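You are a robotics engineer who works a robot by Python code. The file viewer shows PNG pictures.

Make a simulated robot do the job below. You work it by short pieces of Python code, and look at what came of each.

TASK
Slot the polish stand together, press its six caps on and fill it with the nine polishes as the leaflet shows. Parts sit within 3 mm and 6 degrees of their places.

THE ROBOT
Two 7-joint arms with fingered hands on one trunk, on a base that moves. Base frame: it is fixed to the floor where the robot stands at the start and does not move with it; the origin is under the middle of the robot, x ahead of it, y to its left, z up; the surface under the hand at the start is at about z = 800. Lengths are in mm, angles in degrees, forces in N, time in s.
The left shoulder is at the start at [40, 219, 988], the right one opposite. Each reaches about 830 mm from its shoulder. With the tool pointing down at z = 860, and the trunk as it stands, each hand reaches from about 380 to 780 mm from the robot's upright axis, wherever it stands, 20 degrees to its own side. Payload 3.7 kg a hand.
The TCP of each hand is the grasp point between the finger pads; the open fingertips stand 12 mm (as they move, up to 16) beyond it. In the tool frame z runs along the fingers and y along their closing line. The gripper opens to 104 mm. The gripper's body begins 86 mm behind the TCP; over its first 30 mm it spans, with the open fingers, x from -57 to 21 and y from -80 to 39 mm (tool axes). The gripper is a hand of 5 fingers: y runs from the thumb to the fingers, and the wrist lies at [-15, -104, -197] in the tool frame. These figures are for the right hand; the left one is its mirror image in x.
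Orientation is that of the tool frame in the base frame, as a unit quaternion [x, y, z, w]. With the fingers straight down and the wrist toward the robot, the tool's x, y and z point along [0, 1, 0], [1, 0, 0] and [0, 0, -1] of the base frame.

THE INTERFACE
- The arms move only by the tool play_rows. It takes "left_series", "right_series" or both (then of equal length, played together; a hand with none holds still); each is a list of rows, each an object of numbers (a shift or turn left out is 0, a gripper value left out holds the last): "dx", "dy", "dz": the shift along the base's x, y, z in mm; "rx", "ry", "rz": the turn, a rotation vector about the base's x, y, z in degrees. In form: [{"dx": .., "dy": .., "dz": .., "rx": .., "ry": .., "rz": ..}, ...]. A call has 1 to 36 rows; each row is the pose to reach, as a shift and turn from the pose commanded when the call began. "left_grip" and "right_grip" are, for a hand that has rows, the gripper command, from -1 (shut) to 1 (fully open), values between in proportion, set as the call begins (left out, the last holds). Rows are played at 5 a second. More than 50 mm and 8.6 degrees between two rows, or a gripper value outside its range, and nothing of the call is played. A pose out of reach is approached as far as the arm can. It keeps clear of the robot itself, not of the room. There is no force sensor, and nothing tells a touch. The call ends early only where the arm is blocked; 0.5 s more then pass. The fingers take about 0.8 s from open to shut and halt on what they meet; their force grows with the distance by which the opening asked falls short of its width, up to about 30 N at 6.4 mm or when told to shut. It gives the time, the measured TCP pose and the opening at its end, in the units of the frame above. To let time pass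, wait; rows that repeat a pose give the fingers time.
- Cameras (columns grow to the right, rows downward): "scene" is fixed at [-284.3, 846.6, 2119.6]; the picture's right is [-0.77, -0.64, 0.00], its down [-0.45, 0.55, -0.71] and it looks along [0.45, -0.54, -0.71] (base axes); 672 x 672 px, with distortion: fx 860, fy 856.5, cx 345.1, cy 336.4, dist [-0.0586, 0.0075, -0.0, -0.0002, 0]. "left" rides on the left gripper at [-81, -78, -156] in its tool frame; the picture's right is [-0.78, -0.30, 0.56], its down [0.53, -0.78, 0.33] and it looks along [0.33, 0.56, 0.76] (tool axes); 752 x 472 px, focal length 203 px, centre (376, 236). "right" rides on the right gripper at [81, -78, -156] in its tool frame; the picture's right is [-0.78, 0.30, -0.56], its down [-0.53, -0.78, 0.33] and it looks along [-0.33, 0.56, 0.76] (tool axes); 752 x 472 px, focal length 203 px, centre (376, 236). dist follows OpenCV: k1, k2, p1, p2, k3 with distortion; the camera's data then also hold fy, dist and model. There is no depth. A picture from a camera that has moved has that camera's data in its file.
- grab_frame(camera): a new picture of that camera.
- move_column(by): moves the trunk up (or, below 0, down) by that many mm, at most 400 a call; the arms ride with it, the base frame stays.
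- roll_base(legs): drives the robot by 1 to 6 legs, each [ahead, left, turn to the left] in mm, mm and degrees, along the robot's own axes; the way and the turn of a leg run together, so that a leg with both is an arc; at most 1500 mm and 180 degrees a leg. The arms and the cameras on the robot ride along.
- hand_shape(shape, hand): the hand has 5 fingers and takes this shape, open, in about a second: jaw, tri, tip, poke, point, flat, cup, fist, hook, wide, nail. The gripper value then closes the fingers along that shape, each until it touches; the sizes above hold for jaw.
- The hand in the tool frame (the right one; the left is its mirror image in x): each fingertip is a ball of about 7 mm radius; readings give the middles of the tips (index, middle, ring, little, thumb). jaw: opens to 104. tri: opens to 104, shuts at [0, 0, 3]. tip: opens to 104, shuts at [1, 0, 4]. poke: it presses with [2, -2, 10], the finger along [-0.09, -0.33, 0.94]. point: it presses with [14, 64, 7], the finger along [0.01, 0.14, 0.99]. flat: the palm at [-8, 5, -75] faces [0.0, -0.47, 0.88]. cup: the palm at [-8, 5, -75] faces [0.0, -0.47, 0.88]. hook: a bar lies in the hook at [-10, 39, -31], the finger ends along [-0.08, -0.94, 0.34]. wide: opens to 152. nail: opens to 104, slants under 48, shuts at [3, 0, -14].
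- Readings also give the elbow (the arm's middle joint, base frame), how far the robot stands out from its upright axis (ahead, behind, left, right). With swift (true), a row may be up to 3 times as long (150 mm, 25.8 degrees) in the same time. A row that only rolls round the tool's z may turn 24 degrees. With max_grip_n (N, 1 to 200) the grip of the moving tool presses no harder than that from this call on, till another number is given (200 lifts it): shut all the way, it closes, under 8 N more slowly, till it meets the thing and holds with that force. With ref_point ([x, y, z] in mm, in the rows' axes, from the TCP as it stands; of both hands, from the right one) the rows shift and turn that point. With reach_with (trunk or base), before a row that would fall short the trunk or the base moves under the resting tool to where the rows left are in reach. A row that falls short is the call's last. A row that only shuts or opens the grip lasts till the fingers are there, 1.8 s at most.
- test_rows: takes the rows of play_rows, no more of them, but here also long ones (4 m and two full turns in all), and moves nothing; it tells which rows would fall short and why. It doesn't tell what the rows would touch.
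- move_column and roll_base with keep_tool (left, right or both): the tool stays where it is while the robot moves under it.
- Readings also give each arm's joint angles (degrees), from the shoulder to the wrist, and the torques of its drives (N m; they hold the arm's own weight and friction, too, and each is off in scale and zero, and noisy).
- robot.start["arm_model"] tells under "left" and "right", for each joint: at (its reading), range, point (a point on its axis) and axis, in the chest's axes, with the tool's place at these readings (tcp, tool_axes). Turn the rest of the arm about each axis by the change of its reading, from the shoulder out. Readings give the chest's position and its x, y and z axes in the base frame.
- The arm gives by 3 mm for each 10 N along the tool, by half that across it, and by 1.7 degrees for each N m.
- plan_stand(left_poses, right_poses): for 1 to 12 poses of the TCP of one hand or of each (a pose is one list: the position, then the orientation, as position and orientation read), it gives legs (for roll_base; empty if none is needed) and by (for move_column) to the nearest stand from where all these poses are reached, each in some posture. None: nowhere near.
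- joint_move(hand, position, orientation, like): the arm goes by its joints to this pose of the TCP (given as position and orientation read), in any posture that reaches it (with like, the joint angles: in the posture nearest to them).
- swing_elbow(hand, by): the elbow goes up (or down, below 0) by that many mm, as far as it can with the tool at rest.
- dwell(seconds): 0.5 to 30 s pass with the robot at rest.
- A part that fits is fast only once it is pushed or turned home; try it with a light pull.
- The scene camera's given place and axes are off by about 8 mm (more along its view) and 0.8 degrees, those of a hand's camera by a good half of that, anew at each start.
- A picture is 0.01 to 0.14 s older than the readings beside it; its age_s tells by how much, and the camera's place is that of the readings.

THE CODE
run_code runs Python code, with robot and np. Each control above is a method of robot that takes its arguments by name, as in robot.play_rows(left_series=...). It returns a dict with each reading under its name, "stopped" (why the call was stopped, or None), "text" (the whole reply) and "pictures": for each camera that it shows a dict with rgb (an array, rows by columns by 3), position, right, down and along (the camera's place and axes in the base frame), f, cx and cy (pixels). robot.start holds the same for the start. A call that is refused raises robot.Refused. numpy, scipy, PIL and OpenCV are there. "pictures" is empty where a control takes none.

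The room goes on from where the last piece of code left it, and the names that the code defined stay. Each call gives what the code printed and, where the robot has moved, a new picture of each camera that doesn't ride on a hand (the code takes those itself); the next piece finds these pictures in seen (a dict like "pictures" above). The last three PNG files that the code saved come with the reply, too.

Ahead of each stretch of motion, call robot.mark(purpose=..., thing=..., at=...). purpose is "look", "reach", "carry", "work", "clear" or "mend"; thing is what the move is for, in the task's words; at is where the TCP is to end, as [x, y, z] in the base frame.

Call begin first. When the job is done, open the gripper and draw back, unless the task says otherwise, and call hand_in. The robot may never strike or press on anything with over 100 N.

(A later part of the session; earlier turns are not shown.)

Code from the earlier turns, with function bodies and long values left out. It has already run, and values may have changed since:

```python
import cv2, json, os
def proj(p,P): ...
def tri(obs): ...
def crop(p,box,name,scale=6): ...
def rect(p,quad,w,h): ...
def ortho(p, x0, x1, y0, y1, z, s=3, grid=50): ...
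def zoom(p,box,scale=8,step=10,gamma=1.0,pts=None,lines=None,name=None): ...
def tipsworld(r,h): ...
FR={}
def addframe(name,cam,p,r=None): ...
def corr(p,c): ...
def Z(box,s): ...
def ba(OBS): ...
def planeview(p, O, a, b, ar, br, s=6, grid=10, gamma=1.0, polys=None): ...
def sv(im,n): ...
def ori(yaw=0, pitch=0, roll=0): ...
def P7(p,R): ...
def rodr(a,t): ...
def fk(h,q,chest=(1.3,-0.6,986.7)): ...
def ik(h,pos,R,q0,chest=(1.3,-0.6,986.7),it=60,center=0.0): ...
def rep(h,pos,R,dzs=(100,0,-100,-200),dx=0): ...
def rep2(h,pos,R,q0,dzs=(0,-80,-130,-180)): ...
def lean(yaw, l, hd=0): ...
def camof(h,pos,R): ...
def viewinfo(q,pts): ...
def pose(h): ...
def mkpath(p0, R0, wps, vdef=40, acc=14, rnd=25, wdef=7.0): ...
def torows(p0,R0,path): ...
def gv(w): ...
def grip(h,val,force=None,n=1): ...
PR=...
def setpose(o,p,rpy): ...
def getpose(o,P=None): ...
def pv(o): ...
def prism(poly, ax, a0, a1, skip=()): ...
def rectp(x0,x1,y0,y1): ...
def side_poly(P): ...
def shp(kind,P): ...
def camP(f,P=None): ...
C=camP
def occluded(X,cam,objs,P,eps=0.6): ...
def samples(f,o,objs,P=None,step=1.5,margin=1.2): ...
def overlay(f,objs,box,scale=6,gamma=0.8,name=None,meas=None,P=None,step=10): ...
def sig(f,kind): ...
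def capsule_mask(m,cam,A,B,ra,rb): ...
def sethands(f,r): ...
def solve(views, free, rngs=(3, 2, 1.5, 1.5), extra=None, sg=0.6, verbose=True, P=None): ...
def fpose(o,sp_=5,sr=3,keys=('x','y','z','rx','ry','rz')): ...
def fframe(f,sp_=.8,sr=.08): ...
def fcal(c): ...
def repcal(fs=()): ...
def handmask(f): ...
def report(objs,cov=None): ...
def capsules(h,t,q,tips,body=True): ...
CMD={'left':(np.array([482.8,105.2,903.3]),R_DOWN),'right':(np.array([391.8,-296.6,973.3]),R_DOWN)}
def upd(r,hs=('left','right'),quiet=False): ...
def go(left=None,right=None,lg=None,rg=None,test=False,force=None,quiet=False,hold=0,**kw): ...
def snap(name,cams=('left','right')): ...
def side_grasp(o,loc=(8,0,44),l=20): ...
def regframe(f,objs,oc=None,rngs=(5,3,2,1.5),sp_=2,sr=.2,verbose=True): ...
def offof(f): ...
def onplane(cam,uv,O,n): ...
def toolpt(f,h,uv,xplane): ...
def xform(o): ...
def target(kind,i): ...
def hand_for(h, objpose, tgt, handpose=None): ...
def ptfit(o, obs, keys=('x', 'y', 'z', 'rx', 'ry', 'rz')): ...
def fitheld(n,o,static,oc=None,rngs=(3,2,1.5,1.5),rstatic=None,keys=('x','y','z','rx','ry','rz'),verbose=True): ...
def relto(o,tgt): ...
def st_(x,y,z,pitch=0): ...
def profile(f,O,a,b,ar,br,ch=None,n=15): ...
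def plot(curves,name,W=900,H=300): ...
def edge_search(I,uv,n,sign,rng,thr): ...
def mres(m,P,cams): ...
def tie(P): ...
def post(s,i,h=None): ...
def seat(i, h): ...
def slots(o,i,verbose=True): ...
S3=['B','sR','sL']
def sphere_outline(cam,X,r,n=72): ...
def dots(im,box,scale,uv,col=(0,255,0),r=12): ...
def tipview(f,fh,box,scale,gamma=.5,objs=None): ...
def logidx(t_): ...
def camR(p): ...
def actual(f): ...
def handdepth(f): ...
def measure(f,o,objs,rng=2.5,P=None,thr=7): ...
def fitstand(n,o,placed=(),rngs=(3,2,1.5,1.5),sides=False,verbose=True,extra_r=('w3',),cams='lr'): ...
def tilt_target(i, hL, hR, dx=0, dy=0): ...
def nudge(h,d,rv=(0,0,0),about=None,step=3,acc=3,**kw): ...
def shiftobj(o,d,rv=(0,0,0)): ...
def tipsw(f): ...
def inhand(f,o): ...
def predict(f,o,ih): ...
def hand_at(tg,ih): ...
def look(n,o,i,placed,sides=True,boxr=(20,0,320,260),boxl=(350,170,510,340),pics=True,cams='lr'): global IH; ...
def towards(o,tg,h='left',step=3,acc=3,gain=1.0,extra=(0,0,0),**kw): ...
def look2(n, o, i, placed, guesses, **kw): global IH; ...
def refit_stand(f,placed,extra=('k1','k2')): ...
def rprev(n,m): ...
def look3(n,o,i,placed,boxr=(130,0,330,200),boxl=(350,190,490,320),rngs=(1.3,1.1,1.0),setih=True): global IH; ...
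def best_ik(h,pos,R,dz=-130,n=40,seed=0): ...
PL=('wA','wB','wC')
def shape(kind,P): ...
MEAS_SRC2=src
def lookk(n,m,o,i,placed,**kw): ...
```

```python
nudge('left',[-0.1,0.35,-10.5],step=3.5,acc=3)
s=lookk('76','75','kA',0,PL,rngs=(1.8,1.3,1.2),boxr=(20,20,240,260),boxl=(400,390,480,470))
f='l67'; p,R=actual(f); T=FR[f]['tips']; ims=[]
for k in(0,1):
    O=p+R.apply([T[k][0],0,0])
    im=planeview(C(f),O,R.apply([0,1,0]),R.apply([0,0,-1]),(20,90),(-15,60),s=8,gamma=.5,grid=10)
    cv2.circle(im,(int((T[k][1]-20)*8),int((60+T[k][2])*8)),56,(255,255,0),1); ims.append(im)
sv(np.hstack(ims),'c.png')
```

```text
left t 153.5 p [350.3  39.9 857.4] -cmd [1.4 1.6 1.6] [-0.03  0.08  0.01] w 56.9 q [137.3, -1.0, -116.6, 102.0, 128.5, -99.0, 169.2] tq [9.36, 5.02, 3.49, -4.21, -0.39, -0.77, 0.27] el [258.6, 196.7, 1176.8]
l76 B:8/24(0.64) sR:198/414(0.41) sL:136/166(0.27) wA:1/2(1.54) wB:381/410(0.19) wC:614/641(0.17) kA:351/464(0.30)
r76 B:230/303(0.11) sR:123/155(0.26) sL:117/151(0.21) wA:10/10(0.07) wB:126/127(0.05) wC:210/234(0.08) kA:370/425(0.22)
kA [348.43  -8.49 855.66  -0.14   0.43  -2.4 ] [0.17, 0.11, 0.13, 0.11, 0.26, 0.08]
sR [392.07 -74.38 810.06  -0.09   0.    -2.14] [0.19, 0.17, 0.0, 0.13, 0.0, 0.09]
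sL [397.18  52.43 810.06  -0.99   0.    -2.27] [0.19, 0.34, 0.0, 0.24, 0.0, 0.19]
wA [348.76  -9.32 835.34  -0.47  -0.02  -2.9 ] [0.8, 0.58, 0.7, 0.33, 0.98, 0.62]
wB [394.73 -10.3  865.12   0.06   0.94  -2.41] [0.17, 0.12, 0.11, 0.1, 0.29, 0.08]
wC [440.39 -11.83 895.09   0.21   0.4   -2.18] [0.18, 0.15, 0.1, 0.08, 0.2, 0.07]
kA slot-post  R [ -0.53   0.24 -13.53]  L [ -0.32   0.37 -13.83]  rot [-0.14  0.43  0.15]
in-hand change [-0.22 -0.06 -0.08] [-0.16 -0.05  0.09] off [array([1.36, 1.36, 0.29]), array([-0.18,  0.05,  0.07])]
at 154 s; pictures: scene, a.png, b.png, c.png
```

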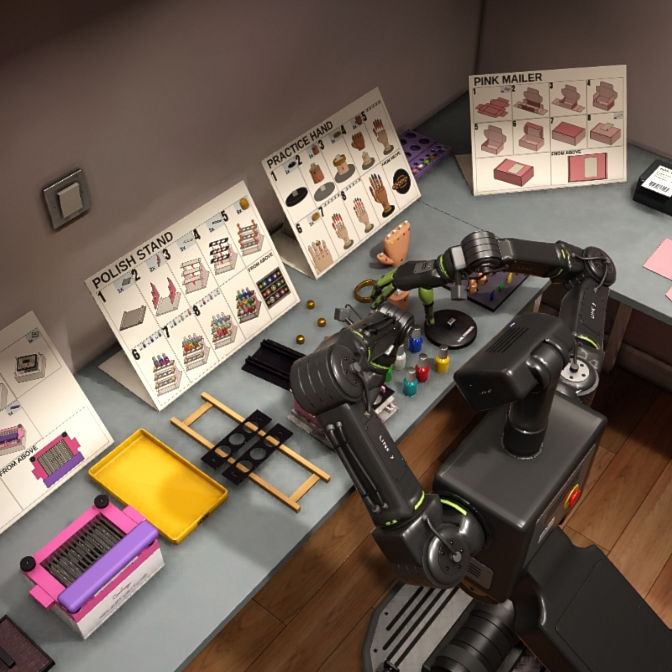

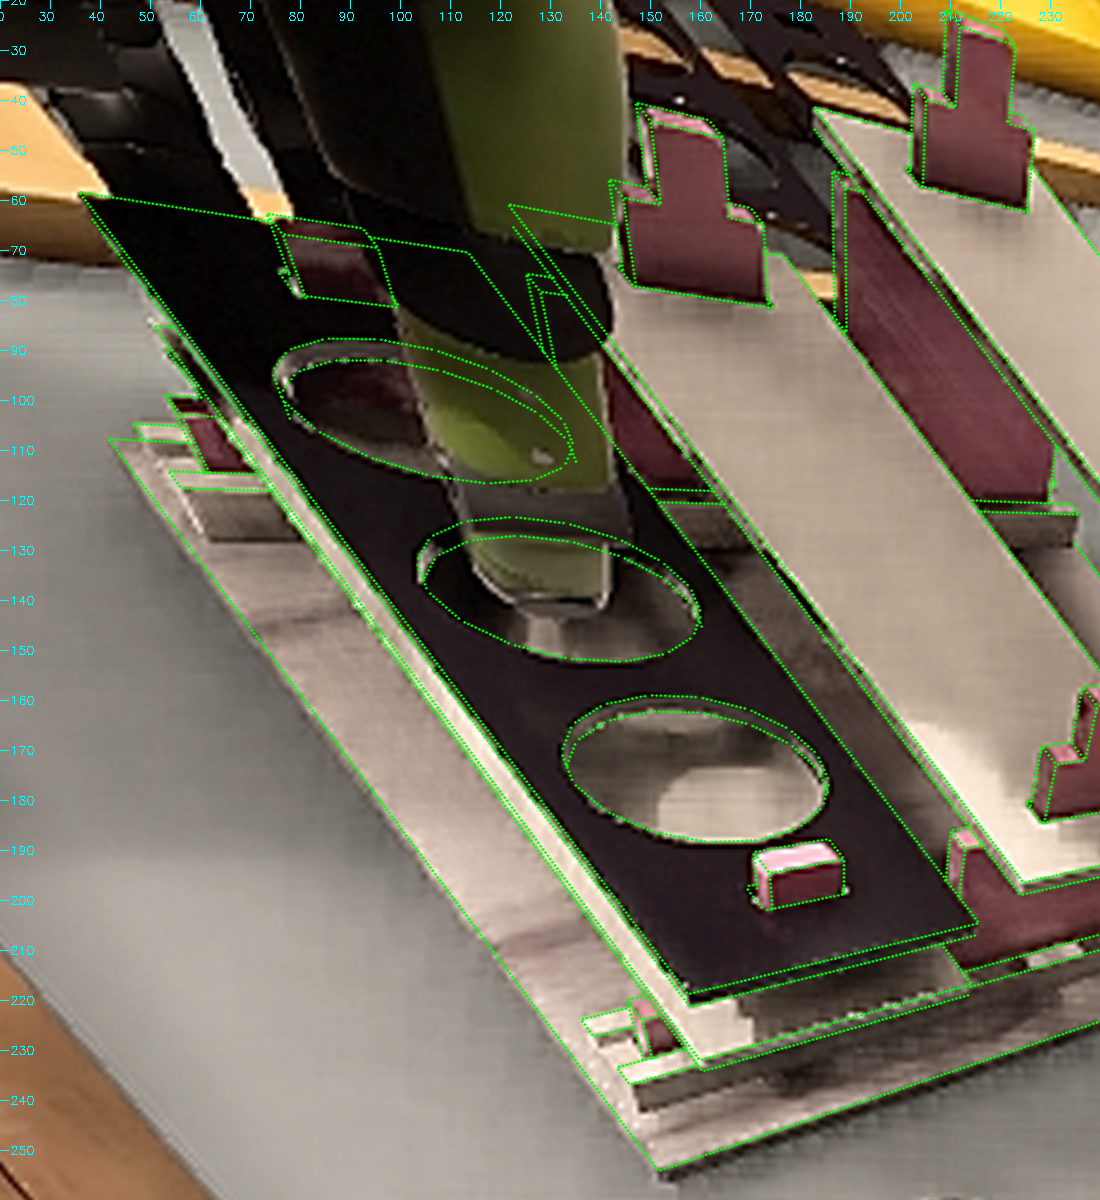

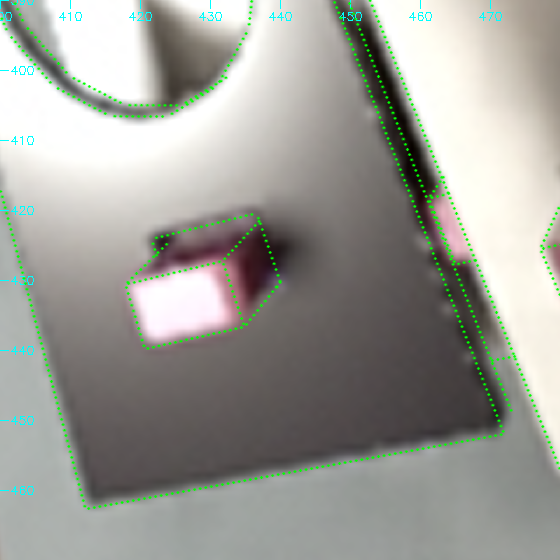

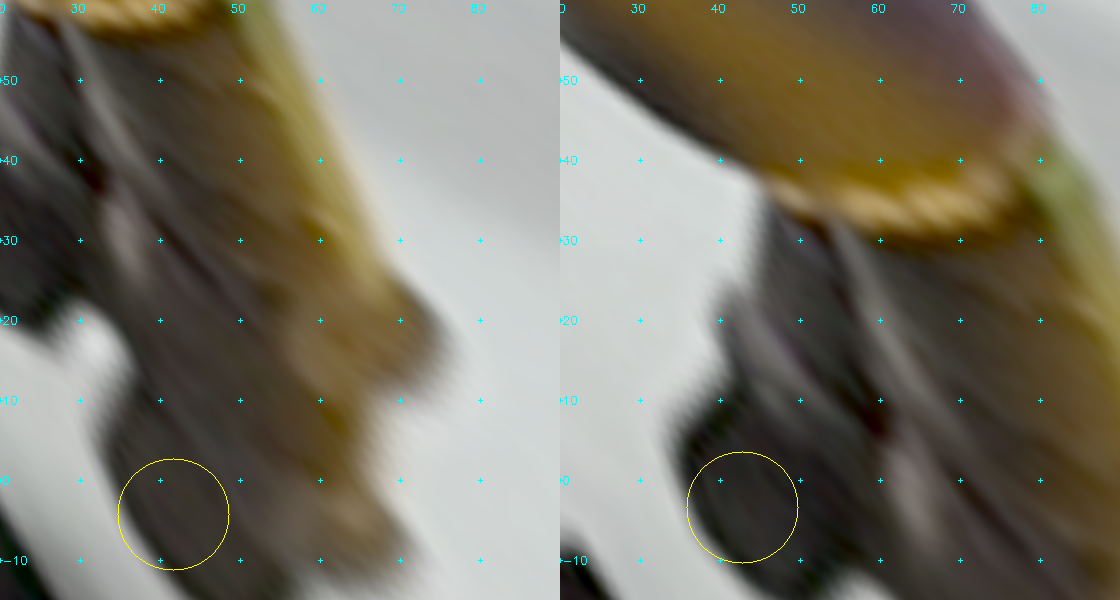

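```python
robot.mark(purpose='clear',thing='front black rail',at=[349,38,895])
p0,R0=CMD['left']
go(left=[(p0+[0,-0.8,-0.2],R0,2)],lg=gv(69),force=200,hold=2)
p0,R0=CMD['left']
tk,Rk=getpose('k2'); yawk=pv('k2')[5]; Rg=ori(90+yawk+0.1)
c=tk+Rk.apply([0.3,77.7+6.0-42,0])-np.array([2.0,0,0])
robot.mark(purpose='reach',thing='middle black rail',at=[453,207,819])
W=[(p0+[0,0,18],R0,10),(p0+[0,8,45],R0,25),([365,150,910],Rg,40),([c[0]-10,c[1]-4,885],Rg,35),([c[0],c[1],830],Rg,16)]
go(left=W,test=True); go(left=W)
snap('77'); rprev('77','76')
setpose('kA',seat(0,PR['hs'])[0],[0,0,-2.5]); PL=('wA','wB','wC','kA')
refit_stand('r77',PL,extra=())
overlay('r77',S3+list(PL),(20,0,330,260),3.2,name='a.png')
f='l77'; K=['k2','k3']; M,cov=regframe(f,K,rngs=(4,3,2,1.5))
print(offof(f),actual(f)[0]-getpose('k2')[0]); t,R=getpose('k2'); print(R.inv().apply(tipsw(f)-t).round(1))
sv(tipview(f,f,(330,170,560,470),3.5,objs=K,gamma=.6),'b.png')
```

```text
left t 155.2 p [349.9  40.2 855.3] -cmd [ 1.   2.7 -0.3] [-0.14  0.08  0.01] w 69.1 q [137.2, -1.2, -116.6, 101.8, 128.4, -98.9, 169.2] tq [10.02, 5.67, 3.13, -4.21, -0.42, -0.89, 0.25] el [261.0, 194.4, 1174.9]
14 rows: every row is in reach
left fingertips at the last pose, as now bent (base frame): [[463.0, 256.0, 826.0], [445.0, 256.0, 826.0], [428.0, 208.0, 886.0], [417.0, 207.0, 892.0], [453.0, 171.0, 827.0]]
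left t 158.5 p [453.4 216.4 830. ] -cmd [1.6 3.4 0. ] [ 0.23 -0.    0.01] w 69.1 q [132.6, 21.9, -132.7, 101.2, 107.5, -96.0, 148.5] tq [11.86, 0.31, 4.06, -4.02, -0.63, -0.73, 0.29] el [270.5, 327.0, 1140.0]
r77 B:238/303(0.12) sR:157/163(0.15) sL:203/209(0.20) wA:12/12(0.10) wB:140/140(0.08) wC:232/233(0.07) kA:508/551(0.18)
B [394.81 -10.94 808.61   0.     0.    -2.46] [0.44, 0.41, 0.0, 0.0, 0.0, 0.15]
sR [391.92 -74.8  810.06   0.18   0.    -2.45] [0.43, 0.45, 0.0, 0.21, 0.0, 0.18]
sL [397.08  52.58 810.06   0.02   0.    -2.38] [0.44, 0.5, 0.0, 0.29, 0.0, 0.23]
wA [348.97  -9.21 835.55  -0.43   0.    -2.63] [0.82, 0.69, 0.79, 0.35, 0.98, 0.66]
wB [394.82 -10.61 865.04   0.14   0.37  -2.34] [0.55, 0.63, 0.66, 0.23, 0.51, 0.21]
wC [440.5  -12.45 895.02   0.18  -0.05  -2.14] [0.59, 0.63, 0.55, 0.2, 0.28, 0.22]
kA [348.67  -8.13 854.8    0.32  -0.12  -2.32] [0.41, 0.47, 0.34, 0.13, 0.28, 0.14]
l77 k2:333/459(0.22) k3:508/622(0.60)
(array([ 2.12702264,  2.14825347, -1.22836581]), array([ 0.18557   ,  0.06430401, -0.05663356])) [ 0.67630459 43.84571489 11.28736782]
[[  8.6  85.8   7.7]
 [ -8.7  86.1   7.6]
 [-24.4  36.7  67.4]
 [-36.3  35.3  73.4]
 [  0.3   1.4   7.8]]
at 158 s; pictures: scene, a.png, b.png
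```

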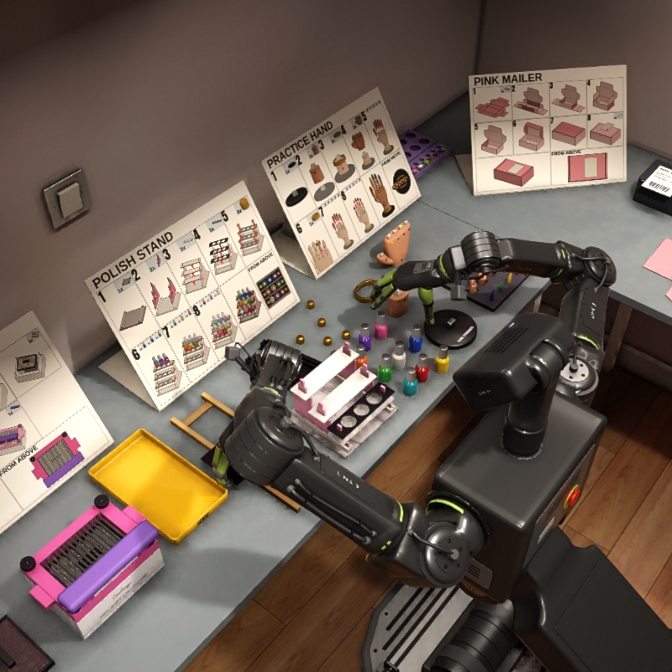

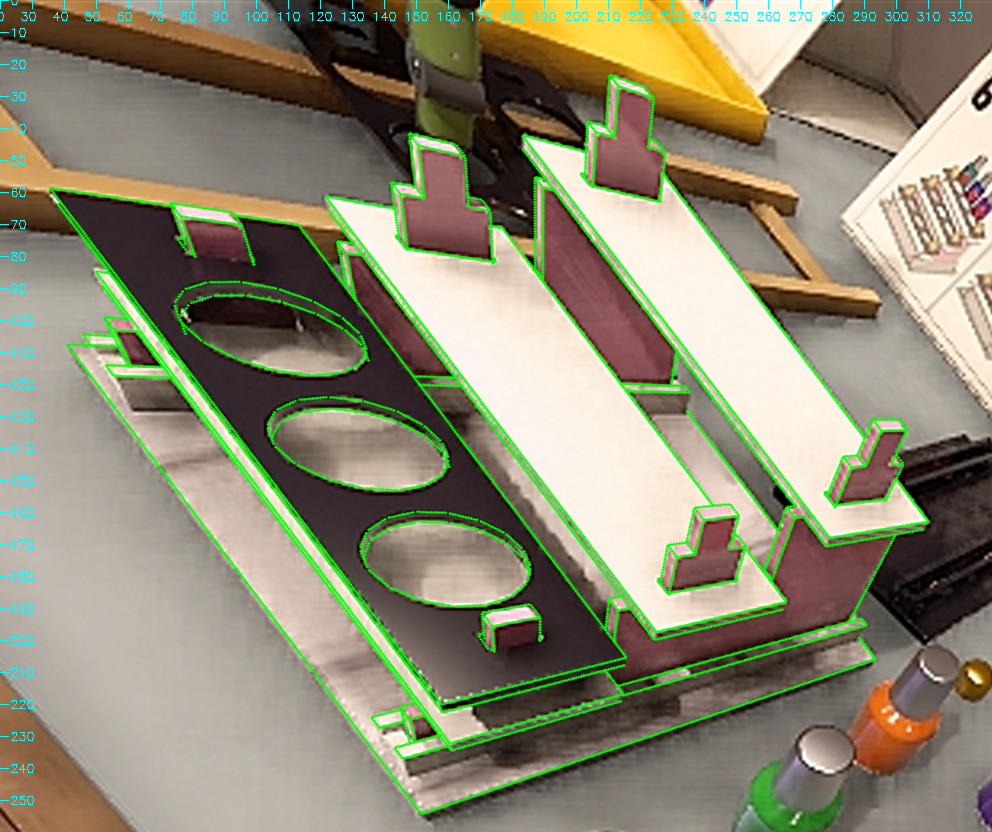

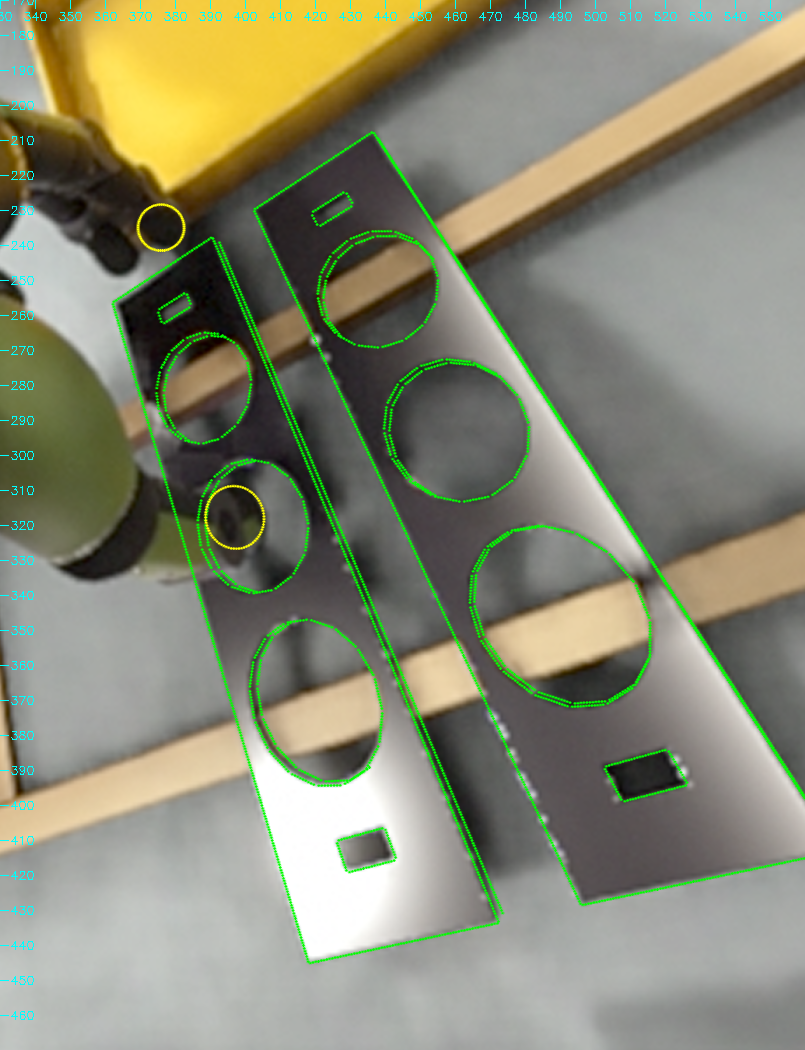

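```python
ALT=[False]
src=MEAS_SRC2.replace("    if kind=='k':\n        ok2","    if kind=='k' and ALT[0]:\n        ok2"); assert src!=MEAS_SRC2; MEAS_SRC3=src; exec(src,globals())
f='l77'; fr=fframe(f,2,.15)
for k in K: fr.update(fpose(k,.4,.3,keys=('x','y','rz')))
M,cov=solve({f:(K,K)},fr,rngs=(2,1.5,1.2)); report(K,cov); print({k:round(v,2) for k,v in cov.items() if k[:2]=='fr'})
print(offof(f),actual(f)[0]-getpose('k2')[0]); t,R=getpose('k2'); print(R.inv().apply(tipsw(f)-t).round(1))
overlay(f,K,(350,190,570,460),4,gamma=.6,meas=M,name='a.png')
```

```text
l77 k2:221/459(0.21) k3:266/622(0.18)
k2 [453.21 171.29 817.48   0.     0.    -0.35] [0.28, 0.29, 0.0, 0.0, 0.0, 0.15]
k3 [508.05 170.99 817.47   0.     0.    -0.34] [0.28, 0.29, 0.0, 0.0, 0.0, 0.13]
{'fr.l77.0': np.float64(0.48), 'fr.l77.1': np.float64(0.51), 'fr.l77.2': np.float64(0.25), 'fr.l77.3': np.float64(0.12), 'fr.l77.4': np.float64(0.13), 'fr.l77.5': np.float64(0.12)}
(array([ 2.07347322,  2.11485821, -1.24053087]), array([ 0.22370886,  0.0955804 , -0.02452992])) [ 0.66492104 43.82330852 11.27520276]
[[  8.5  85.8   7.7]
 [ -8.8  86.    7.7]
 [-24.4  36.7  67.4]
 [-36.3  35.2  73.4]
 [  0.4   1.3   7.7]]
at 158 s; pictures: a.png
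```

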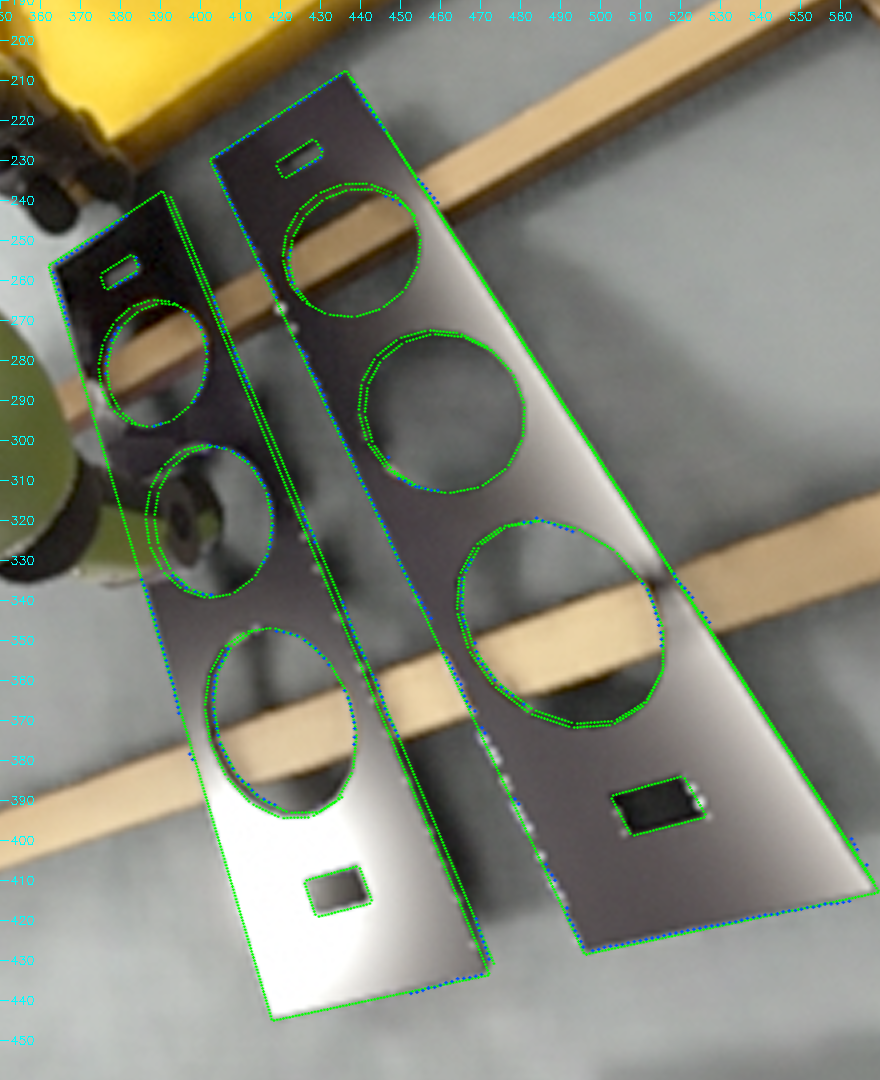

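```python
p,R=CMD['left']
go(left=[(p+[0,-2,-3.8],R,3),(p+[0,-6,-7.5],R,3),(p+[0,-9.5,-10.2],R,3)],acc=3)
snap('78'); f='l78'
regframe(f,['k3'],rngs=(3,2,1.5))
PR['k2.y']=actual(f)[0][1]+42-7-77.7
fr=fframe(f,2,.15); fr.update(fpose('k2',3,2,keys=('x','y','rz')))
M,cov=solve({f:(K,K)},fr,rngs=(4,3,2,1.5,1.2)); report(K,cov)
print(offof(f),actual(f)[0]-getpose('k2')[0]); t,R=getpose('k2'); print(R.inv().apply(tipsw(f)-t).round(1))
sv(tipview(f,f,(330,170,560,470),3.5,objs=K,gamma=.6),'b.png')
```

```text
left t 160.0 p [453.8 204.2 818. ] -cmd [ 2.   0.7 -1.8] [ 0.23 -0.    0.01] w 69.1 q [130.9, 20.2, -132.1, 100.5, 107.7, -95.5, 150.1] tq [12.04, 0.19, 4.33, -4.21, -0.6, -0.85, 0.33] el [276.9, 313.1, 1137.6]
l78 k3:266/604(0.27)
l78 k2:172/441(0.19) k3:247/604(0.21)
k2 [452.93 161.19 817.48   0.     0.    -1.13] [0.11, 0.15, 0.0, 0.0, 0.0, 0.12]
k3 [508.05 170.99 817.47   0.     0.    -0.34] [0.0, 0.0, 0.0, 0.0, 0.0, 0.0]
(array([ 3.50323438,  0.5425024 , -1.01118485]), array([ 0.26577737,  0.00808495, -0.18772632])) [ 2.36998867 42.85187277  1.30454878]
[[  9.2  84.9  -2.2]
 [ -8.1  85.   -2.3]
 [-23.3  35.4  57.4]
 [-35.2  33.9  63.4]
 [  1.9   0.4  -2.3]]
at 160 s; pictures: scene, b.png
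```

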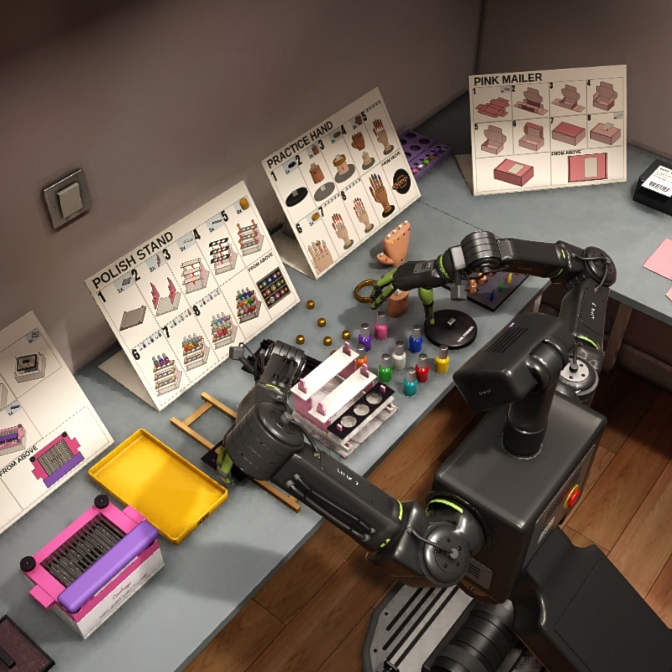

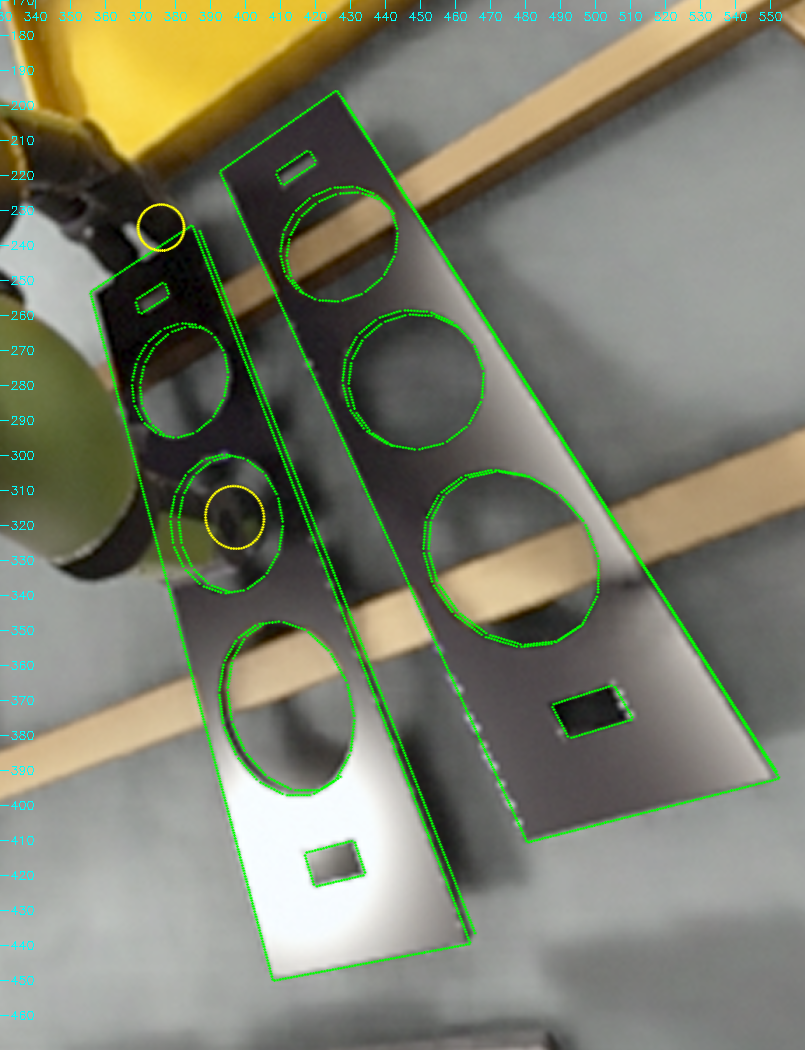

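```python
p,R=CMD['left']
go(left=[(p+[-1.0,0,0.2],R,4)],lg=-1,force=7,hold=5,acc=4)
snap('79'); f='l79'
regframe(f,['k3'],rngs=(3,2,1.5))
setpose('kB',getpose('k2')[0],pv('k2')[3:]); PR['kB.y']=actual(f)[0][1]-47.7; PR['kB.x']=actual(f)[0][0]-1.2; K=['kB','k3']
fr=fframe(f,1.5,.15); fr.update(fpose('kB',2,2))
M,cov=solve({f:(K,K)},fr,rngs=(3,2,1.5,1.2)); report(['kB'],cov)
print(offof(f),actual(f)[0]-getpose('kB')[0]); t,R=getpose('kB'); print(R.inv().apply(tipsw(f)-t).round(1))
sv(tipview(f,f,(330,190,560,470),3.5,objs=K,gamma=.6),'a.png')
```

```text
left t 161.7 p [452.3 204.  819.2] -cmd [ 1.5  0.5 -0.8] [ 0.23 -0.    0.01] w 57.9 q [131.1, 20.3, -132.1, 100.8, 107.7, -95.5, 150.3] tq [12.2, 0.17, 4.3, -4.12, -0.73, -0.76, 0.26] el [277.0, 315.4, 1136.0]
l79 k3:270/603(0.23)
l79 kB:201/455(0.18) k3:233/603(0.14)
kB [452.86 157.16 817.85  -0.01  -0.12   0.08] [0.18, 0.13, 0.43, 0.42, 0.42, 0.2]
(array([ 3.23898068,  0.02282271, -0.7604057 ]), array([ 0.21691243,  0.06455034, -0.00852606])) [ 1.17738637 46.36728785  1.389695  ]
[[ 10.5  83.2  -2.5]
 [ -6.9  83.   -2.3]
 [-23.6  39.7  63.1]
 [-34.3  38.1  69.3]
 [  0.7   9.1  -2.3]]
at 162 s; pictures: scene, a.png
```

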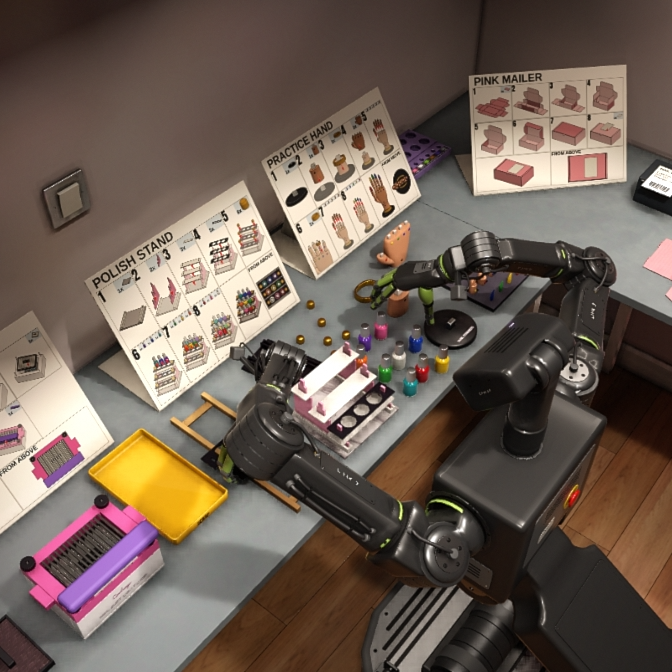

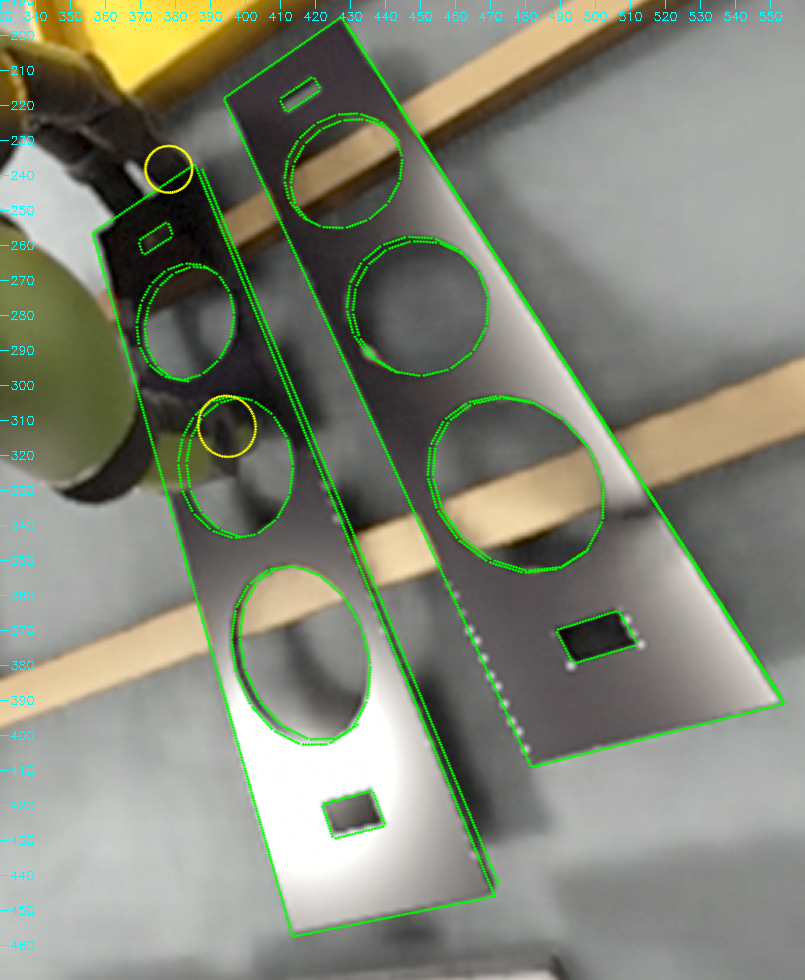

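```python
robot.mark(purpose='carry',thing='middle black rail',at=[396,35,887])
IH=inhand('l79','kB')
p,R=CMD['left']
r=go(left=[(p+[0,0,5],R,2),(p+[0,2,18],R,7)],acc=3)
T=np.array(r['left_fingertips']); print(T)
if T[0][1]-T[4][1]>70:
    tg=tilt_target(1,4,4.5); p1,R1=hand_at(tg,IH); p1=p1-np.array([2.2,0.8,0.7]); print(p1,R1.as_euler('xyz',degrees=True))
    p0,R0=CMD['left']
    W=[(p0+[-15,6,50],R0,20),([398,190,925],R1,26),(p1+[0,25,20],R1,26),(p1+[0,0,13],R1,14),(p1,R1,6)]
    go(left=W,acc=8)
    s=lookk('80','77','kB',1,PL,boxr=(90,0,300,220),boxl=(340,220,480,470),rngs=(2.5,1.8,1.3,1.2))
```

```text
left t 163.2 p [452.2 206.7 836.8] -cmd [ 1.4  1.2 -1.2] [ 0.23 -0.    0.01] w 57.9 q [132.9, 21.0, -131.3, 100.3, 108.6, -97.3, 148.6] tq [12.15, 0.0, 4.19, -4.46, -0.66, -0.77, 0.23] el [268.6, 320.2, 1143.8]
[[ -9.1  36.9   4. ]
 [  8.3  36.6   3.9]
 [ 24.6  -6.2 -65.8]
 [ 36.4  -5.8 -71.7]
 [  0.3 -37.3   3.5]]
[395.41041846  34.23513384 904.02375024] [179.99933525  -0.18719565 177.34948675]
left t 166.9 p [396.8  34.7 905.1] -cmd [1.4 0.5 1.1] [-0.12  0.16  0.24] w 57.5 q [136.7, -1.1, -116.4, 87.3, 126.4, -107.5, 156.3] tq [10.92, 4.56, 3.74, -4.92, -0.52, -0.6, 0.3] el [263.3, 195.8, 1171.2]
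l80 B:158/168(0.13) sR:56/111(0.25) sL:57/66(0.23) wB:16/21(0.04) wC:238/246(0.15) kA:120/124(0.20) kB:348/450(0.20)
r80 B:177/247(0.14) sR:121/124(0.13) sL:89/94(0.18) wA:7/9(0.23) wB:54/57(0.15) wC:107/108(0.07) kA:495/574(0.17) kB:326/399(0.09)
kB [394.71 -11.46 903.59  -0.05  -0.57  -2.48] [0.14, 0.13, 0.14, 0.09, 0.19, 0.07]
sR [392.37 -74.73 810.06   0.22   0.    -2.56] [0.17, 0.21, 0.0, 0.16, 0.0, 0.12]
sL [397.46  52.28 810.06  -0.41   0.    -2.47] [0.16, 0.53, 0.0, 0.4, 0.0, 0.29]
wA [348.98  -8.98 835.83  -0.05   0.1   -2.69] [0.81, 0.91, 0.81, 0.71, 0.99, 0.69]
wB [395.02 -10.82 865.3    0.03   0.44  -2.2 ] [0.32, 0.14, 0.2, 0.14, 0.69, 0.27]
wC [440.67 -12.56 895.19  -0.05  -0.43  -2.24] [0.15, 0.13, 0.16, 0.11, 0.41, 0.08]
kA [348.84  -8.67 855.54   0.05   0.22  -2.36] [0.13, 0.13, 0.16, 0.09, 0.27, 0.07]
kB slot-post  R [-0.36 -0.25  4.39]  L [ 0.04 -0.54  4.27]  rot [-0.05 -0.57 -0.02]
in-hand change [0.21 0.   0.37] [-0.32 -0.53  0.21] off [array([2.58, 0.58, 1.03]), array([-0.15, -0.03,  0.05])]
at 167 s; pictures: scene, a.png, b.png
```

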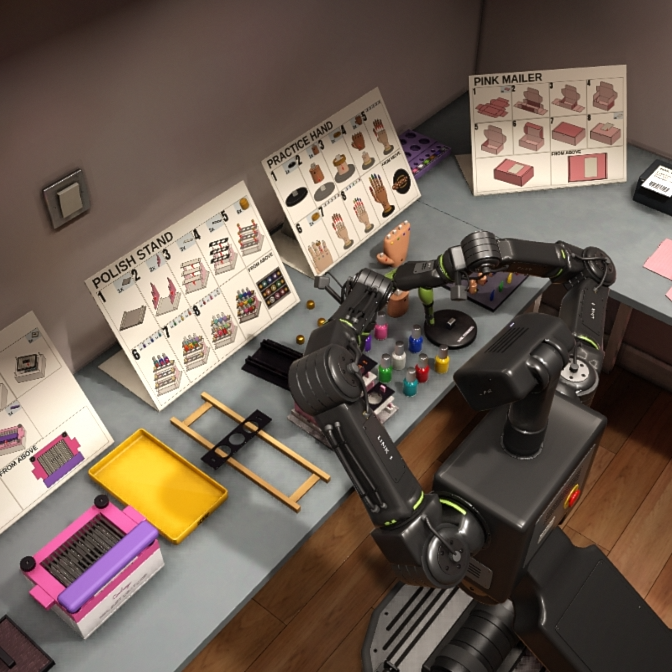

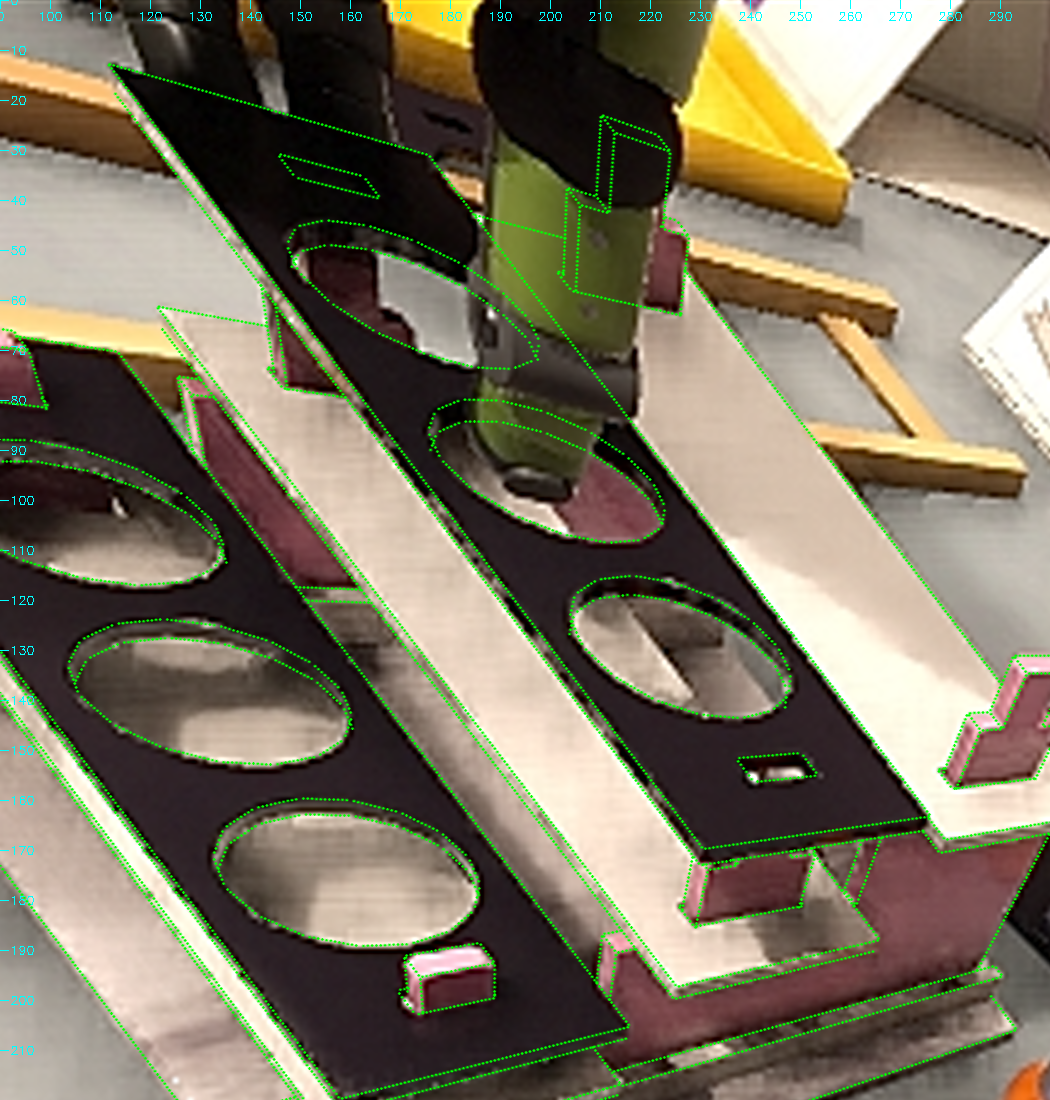

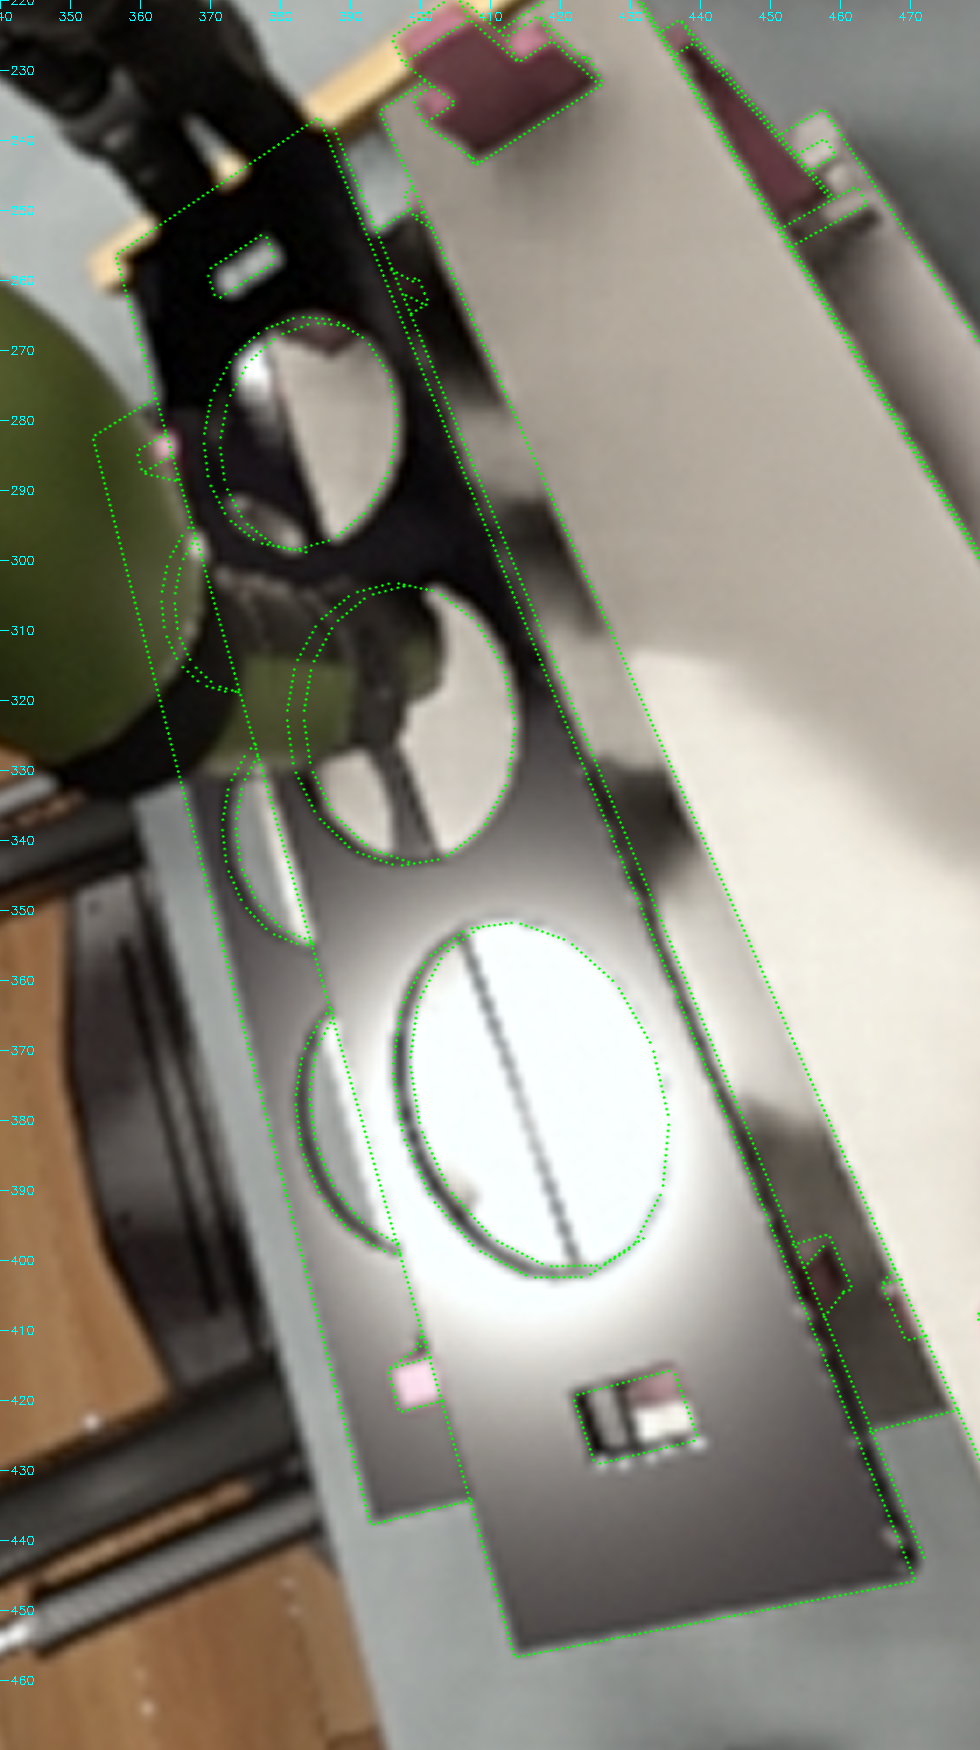

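```python
nudge('left',[0.15,0.35,-3.9],step=2,acc=2)
s=lookk('81','80','kB',1,PL,boxr=(200,120,300,200),boxl=(400,390,480,470),rngs=(1.5,1.2,1.2))
```

```text
left t 167.7 p [396.6  35.7 900.7] -cmd [1.  1.1 0.6] [-0.12  0.16  0.24] w 57.5 q [136.3, -1.0, -116.7, 87.9, 126.1, -106.9, 156.8] tq [11.44, 4.3, 3.62, -4.35, -0.5, -0.7, 0.26] el [263.1, 194.9, 1172.3]
l81 B:165/170(0.13) sR:51/119(0.26) sL:54/69(0.23) wB:11/14(0.09) wC:251/254(0.15) kA:130/137(0.17) kB:318/452(0.14)
r81 B:179/247(0.13) sR:108/117(0.16) sL:87/92(0.18) wA:5/7(0.06) wB:50/54(0.11) wC:171/177(0.07) kA:488/574(0.16) kB:309/391(0.08)
kB [395.62 -10.53 898.64  -0.15  -0.26  -2.14] [0.13, 0.12, 0.13, 0.09, 0.2, 0.07]
sR [392.31 -74.72 810.06   0.28   0.    -2.58] [0.16, 0.21, 0.0, 0.16, 0.0, 0.11]
sL [397.45  52.18 810.06  -0.39   0.    -2.59] [0.15, 0.51, 0.0, 0.38, 0.0, 0.27]
wA [349.    -8.96 835.86  -0.03   0.11  -2.65] [0.81, 0.91, 0.82, 0.72, 0.99, 0.68]
wB [394.97 -10.83 865.31   0.07   0.58  -2.25] [0.31, 0.2, 0.23, 0.14, 0.7, 0.27]
wC [440.76 -12.65 895.24  -0.06   0.15  -2.28] [0.14, 0.12, 0.15, 0.11, 0.24, 0.07]
kA [348.85  -8.66 855.5    0.04   0.35  -2.35] [0.12, 0.12, 0.15, 0.09, 0.27, 0.07]
kB slot-post  R [ 0.92  0.78 -0.46]  L [ 0.52  0.59 -0.78]  rot [-0.14 -0.26  0.32]
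in-hand change [-0.4   0.1  -0.18] [ 0.11  0.35 -0.31] off [array([ 2.92,  1.09, -0.2 ]), array([-0.14, -0.07,  0.08])]
at 168 s; pictures: scene, a.png, b.png
```

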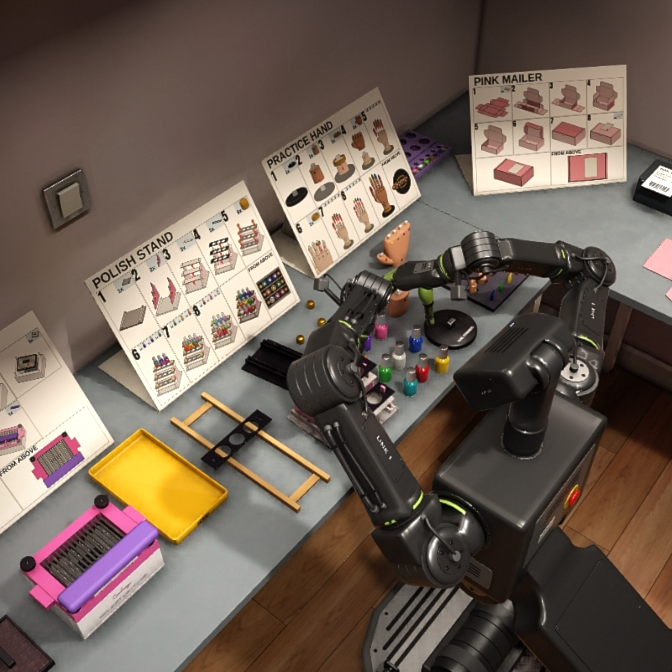

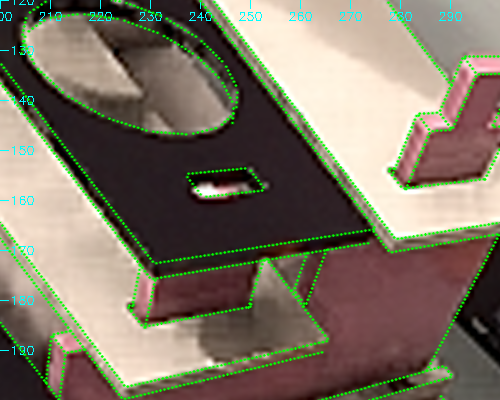

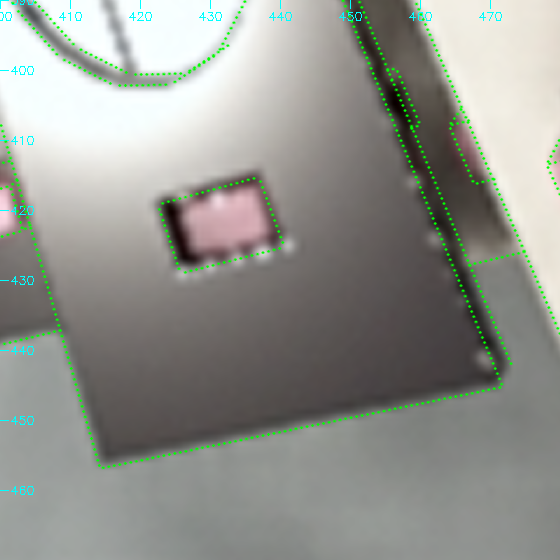

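```python
p,R=CMD['left']
go(left=[(p+[-0.5,-0.5,-0.2],R,1),(p+[-0.6,-0.6,-2.0],R,1)],acc=1,rnd=0)
s=lookk('82','81','kB',1,PL,boxr=(200,120,300,200),boxl=(400,390,480,470),rngs=(1.8,1.3,1.2))
```

```text
left t 168.6 p [397.3  36.6 897.7] -cmd [ 2.3  2.6 -0.4] [-0.12  0.16  0.24] w 57.5 q [136.0, -1.1, -116.7, 88.1, 126.0, -106.6, 157.0] tq [10.62, 4.72, 3.57, -4.8, -0.6, -0.71, 0.28] el [270.3, 195.4, 1169.1]
l82 B:168/172(0.12) sR:53/112(0.38) sL:70/80(0.26) wB:10/12(0.04) wC:255/260(0.16) kA:136/148(0.17) kB:303/451(0.14)
r82 B:187/248(0.14) sR:106/114(0.16) sL:84/92(0.17) wA:7/8(0.10) wB:49/51(0.14) wC:172/177(0.09) kA:494/573(0.18) kB:312/387(0.09)
kB [395.22 -11.23 896.15  -0.19  -0.18  -2.16] [0.13, 0.12, 0.13, 0.09, 0.21, 0.07]
sR [392.41 -74.65 810.06   0.31   0.    -2.55] [0.16, 0.24, 0.0, 0.2, 0.0, 0.12]
sL [397.47  52.28 810.06  -0.32   0.    -2.58] [0.15, 0.48, 0.0, 0.36, 0.0, 0.26]
wA [348.99  -8.96 835.85  -0.04   0.12  -2.65] [0.81, 0.91, 0.81, 0.71, 0.99, 0.69]
wB [395.   -11.04 865.43  -0.03   0.75  -2.21] [0.32, 0.17, 0.22, 0.14, 0.73, 0.28]
wC [440.74 -12.76 895.26  -0.08   0.17  -2.27] [0.13, 0.12, 0.15, 0.11, 0.23, 0.07]
kA [348.89  -8.73 855.55   0.06   0.39  -2.33] [0.12, 0.12, 0.14, 0.09, 0.27, 0.07]
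kB slot-post  R [ 0.43  0.01 -2.89]  L [ 0.15 -0.12 -3.33]  rot [-0.19 -0.18  0.3 ]
in-hand change [ 0.    0.04 -0.07] [0.06 0.12 0.01] off [array([ 3.13,  0.94, -0.74]), array([-0.13, -0.11,  0.07])]
at 169 s; pictures: scene, a.png, b.png
```

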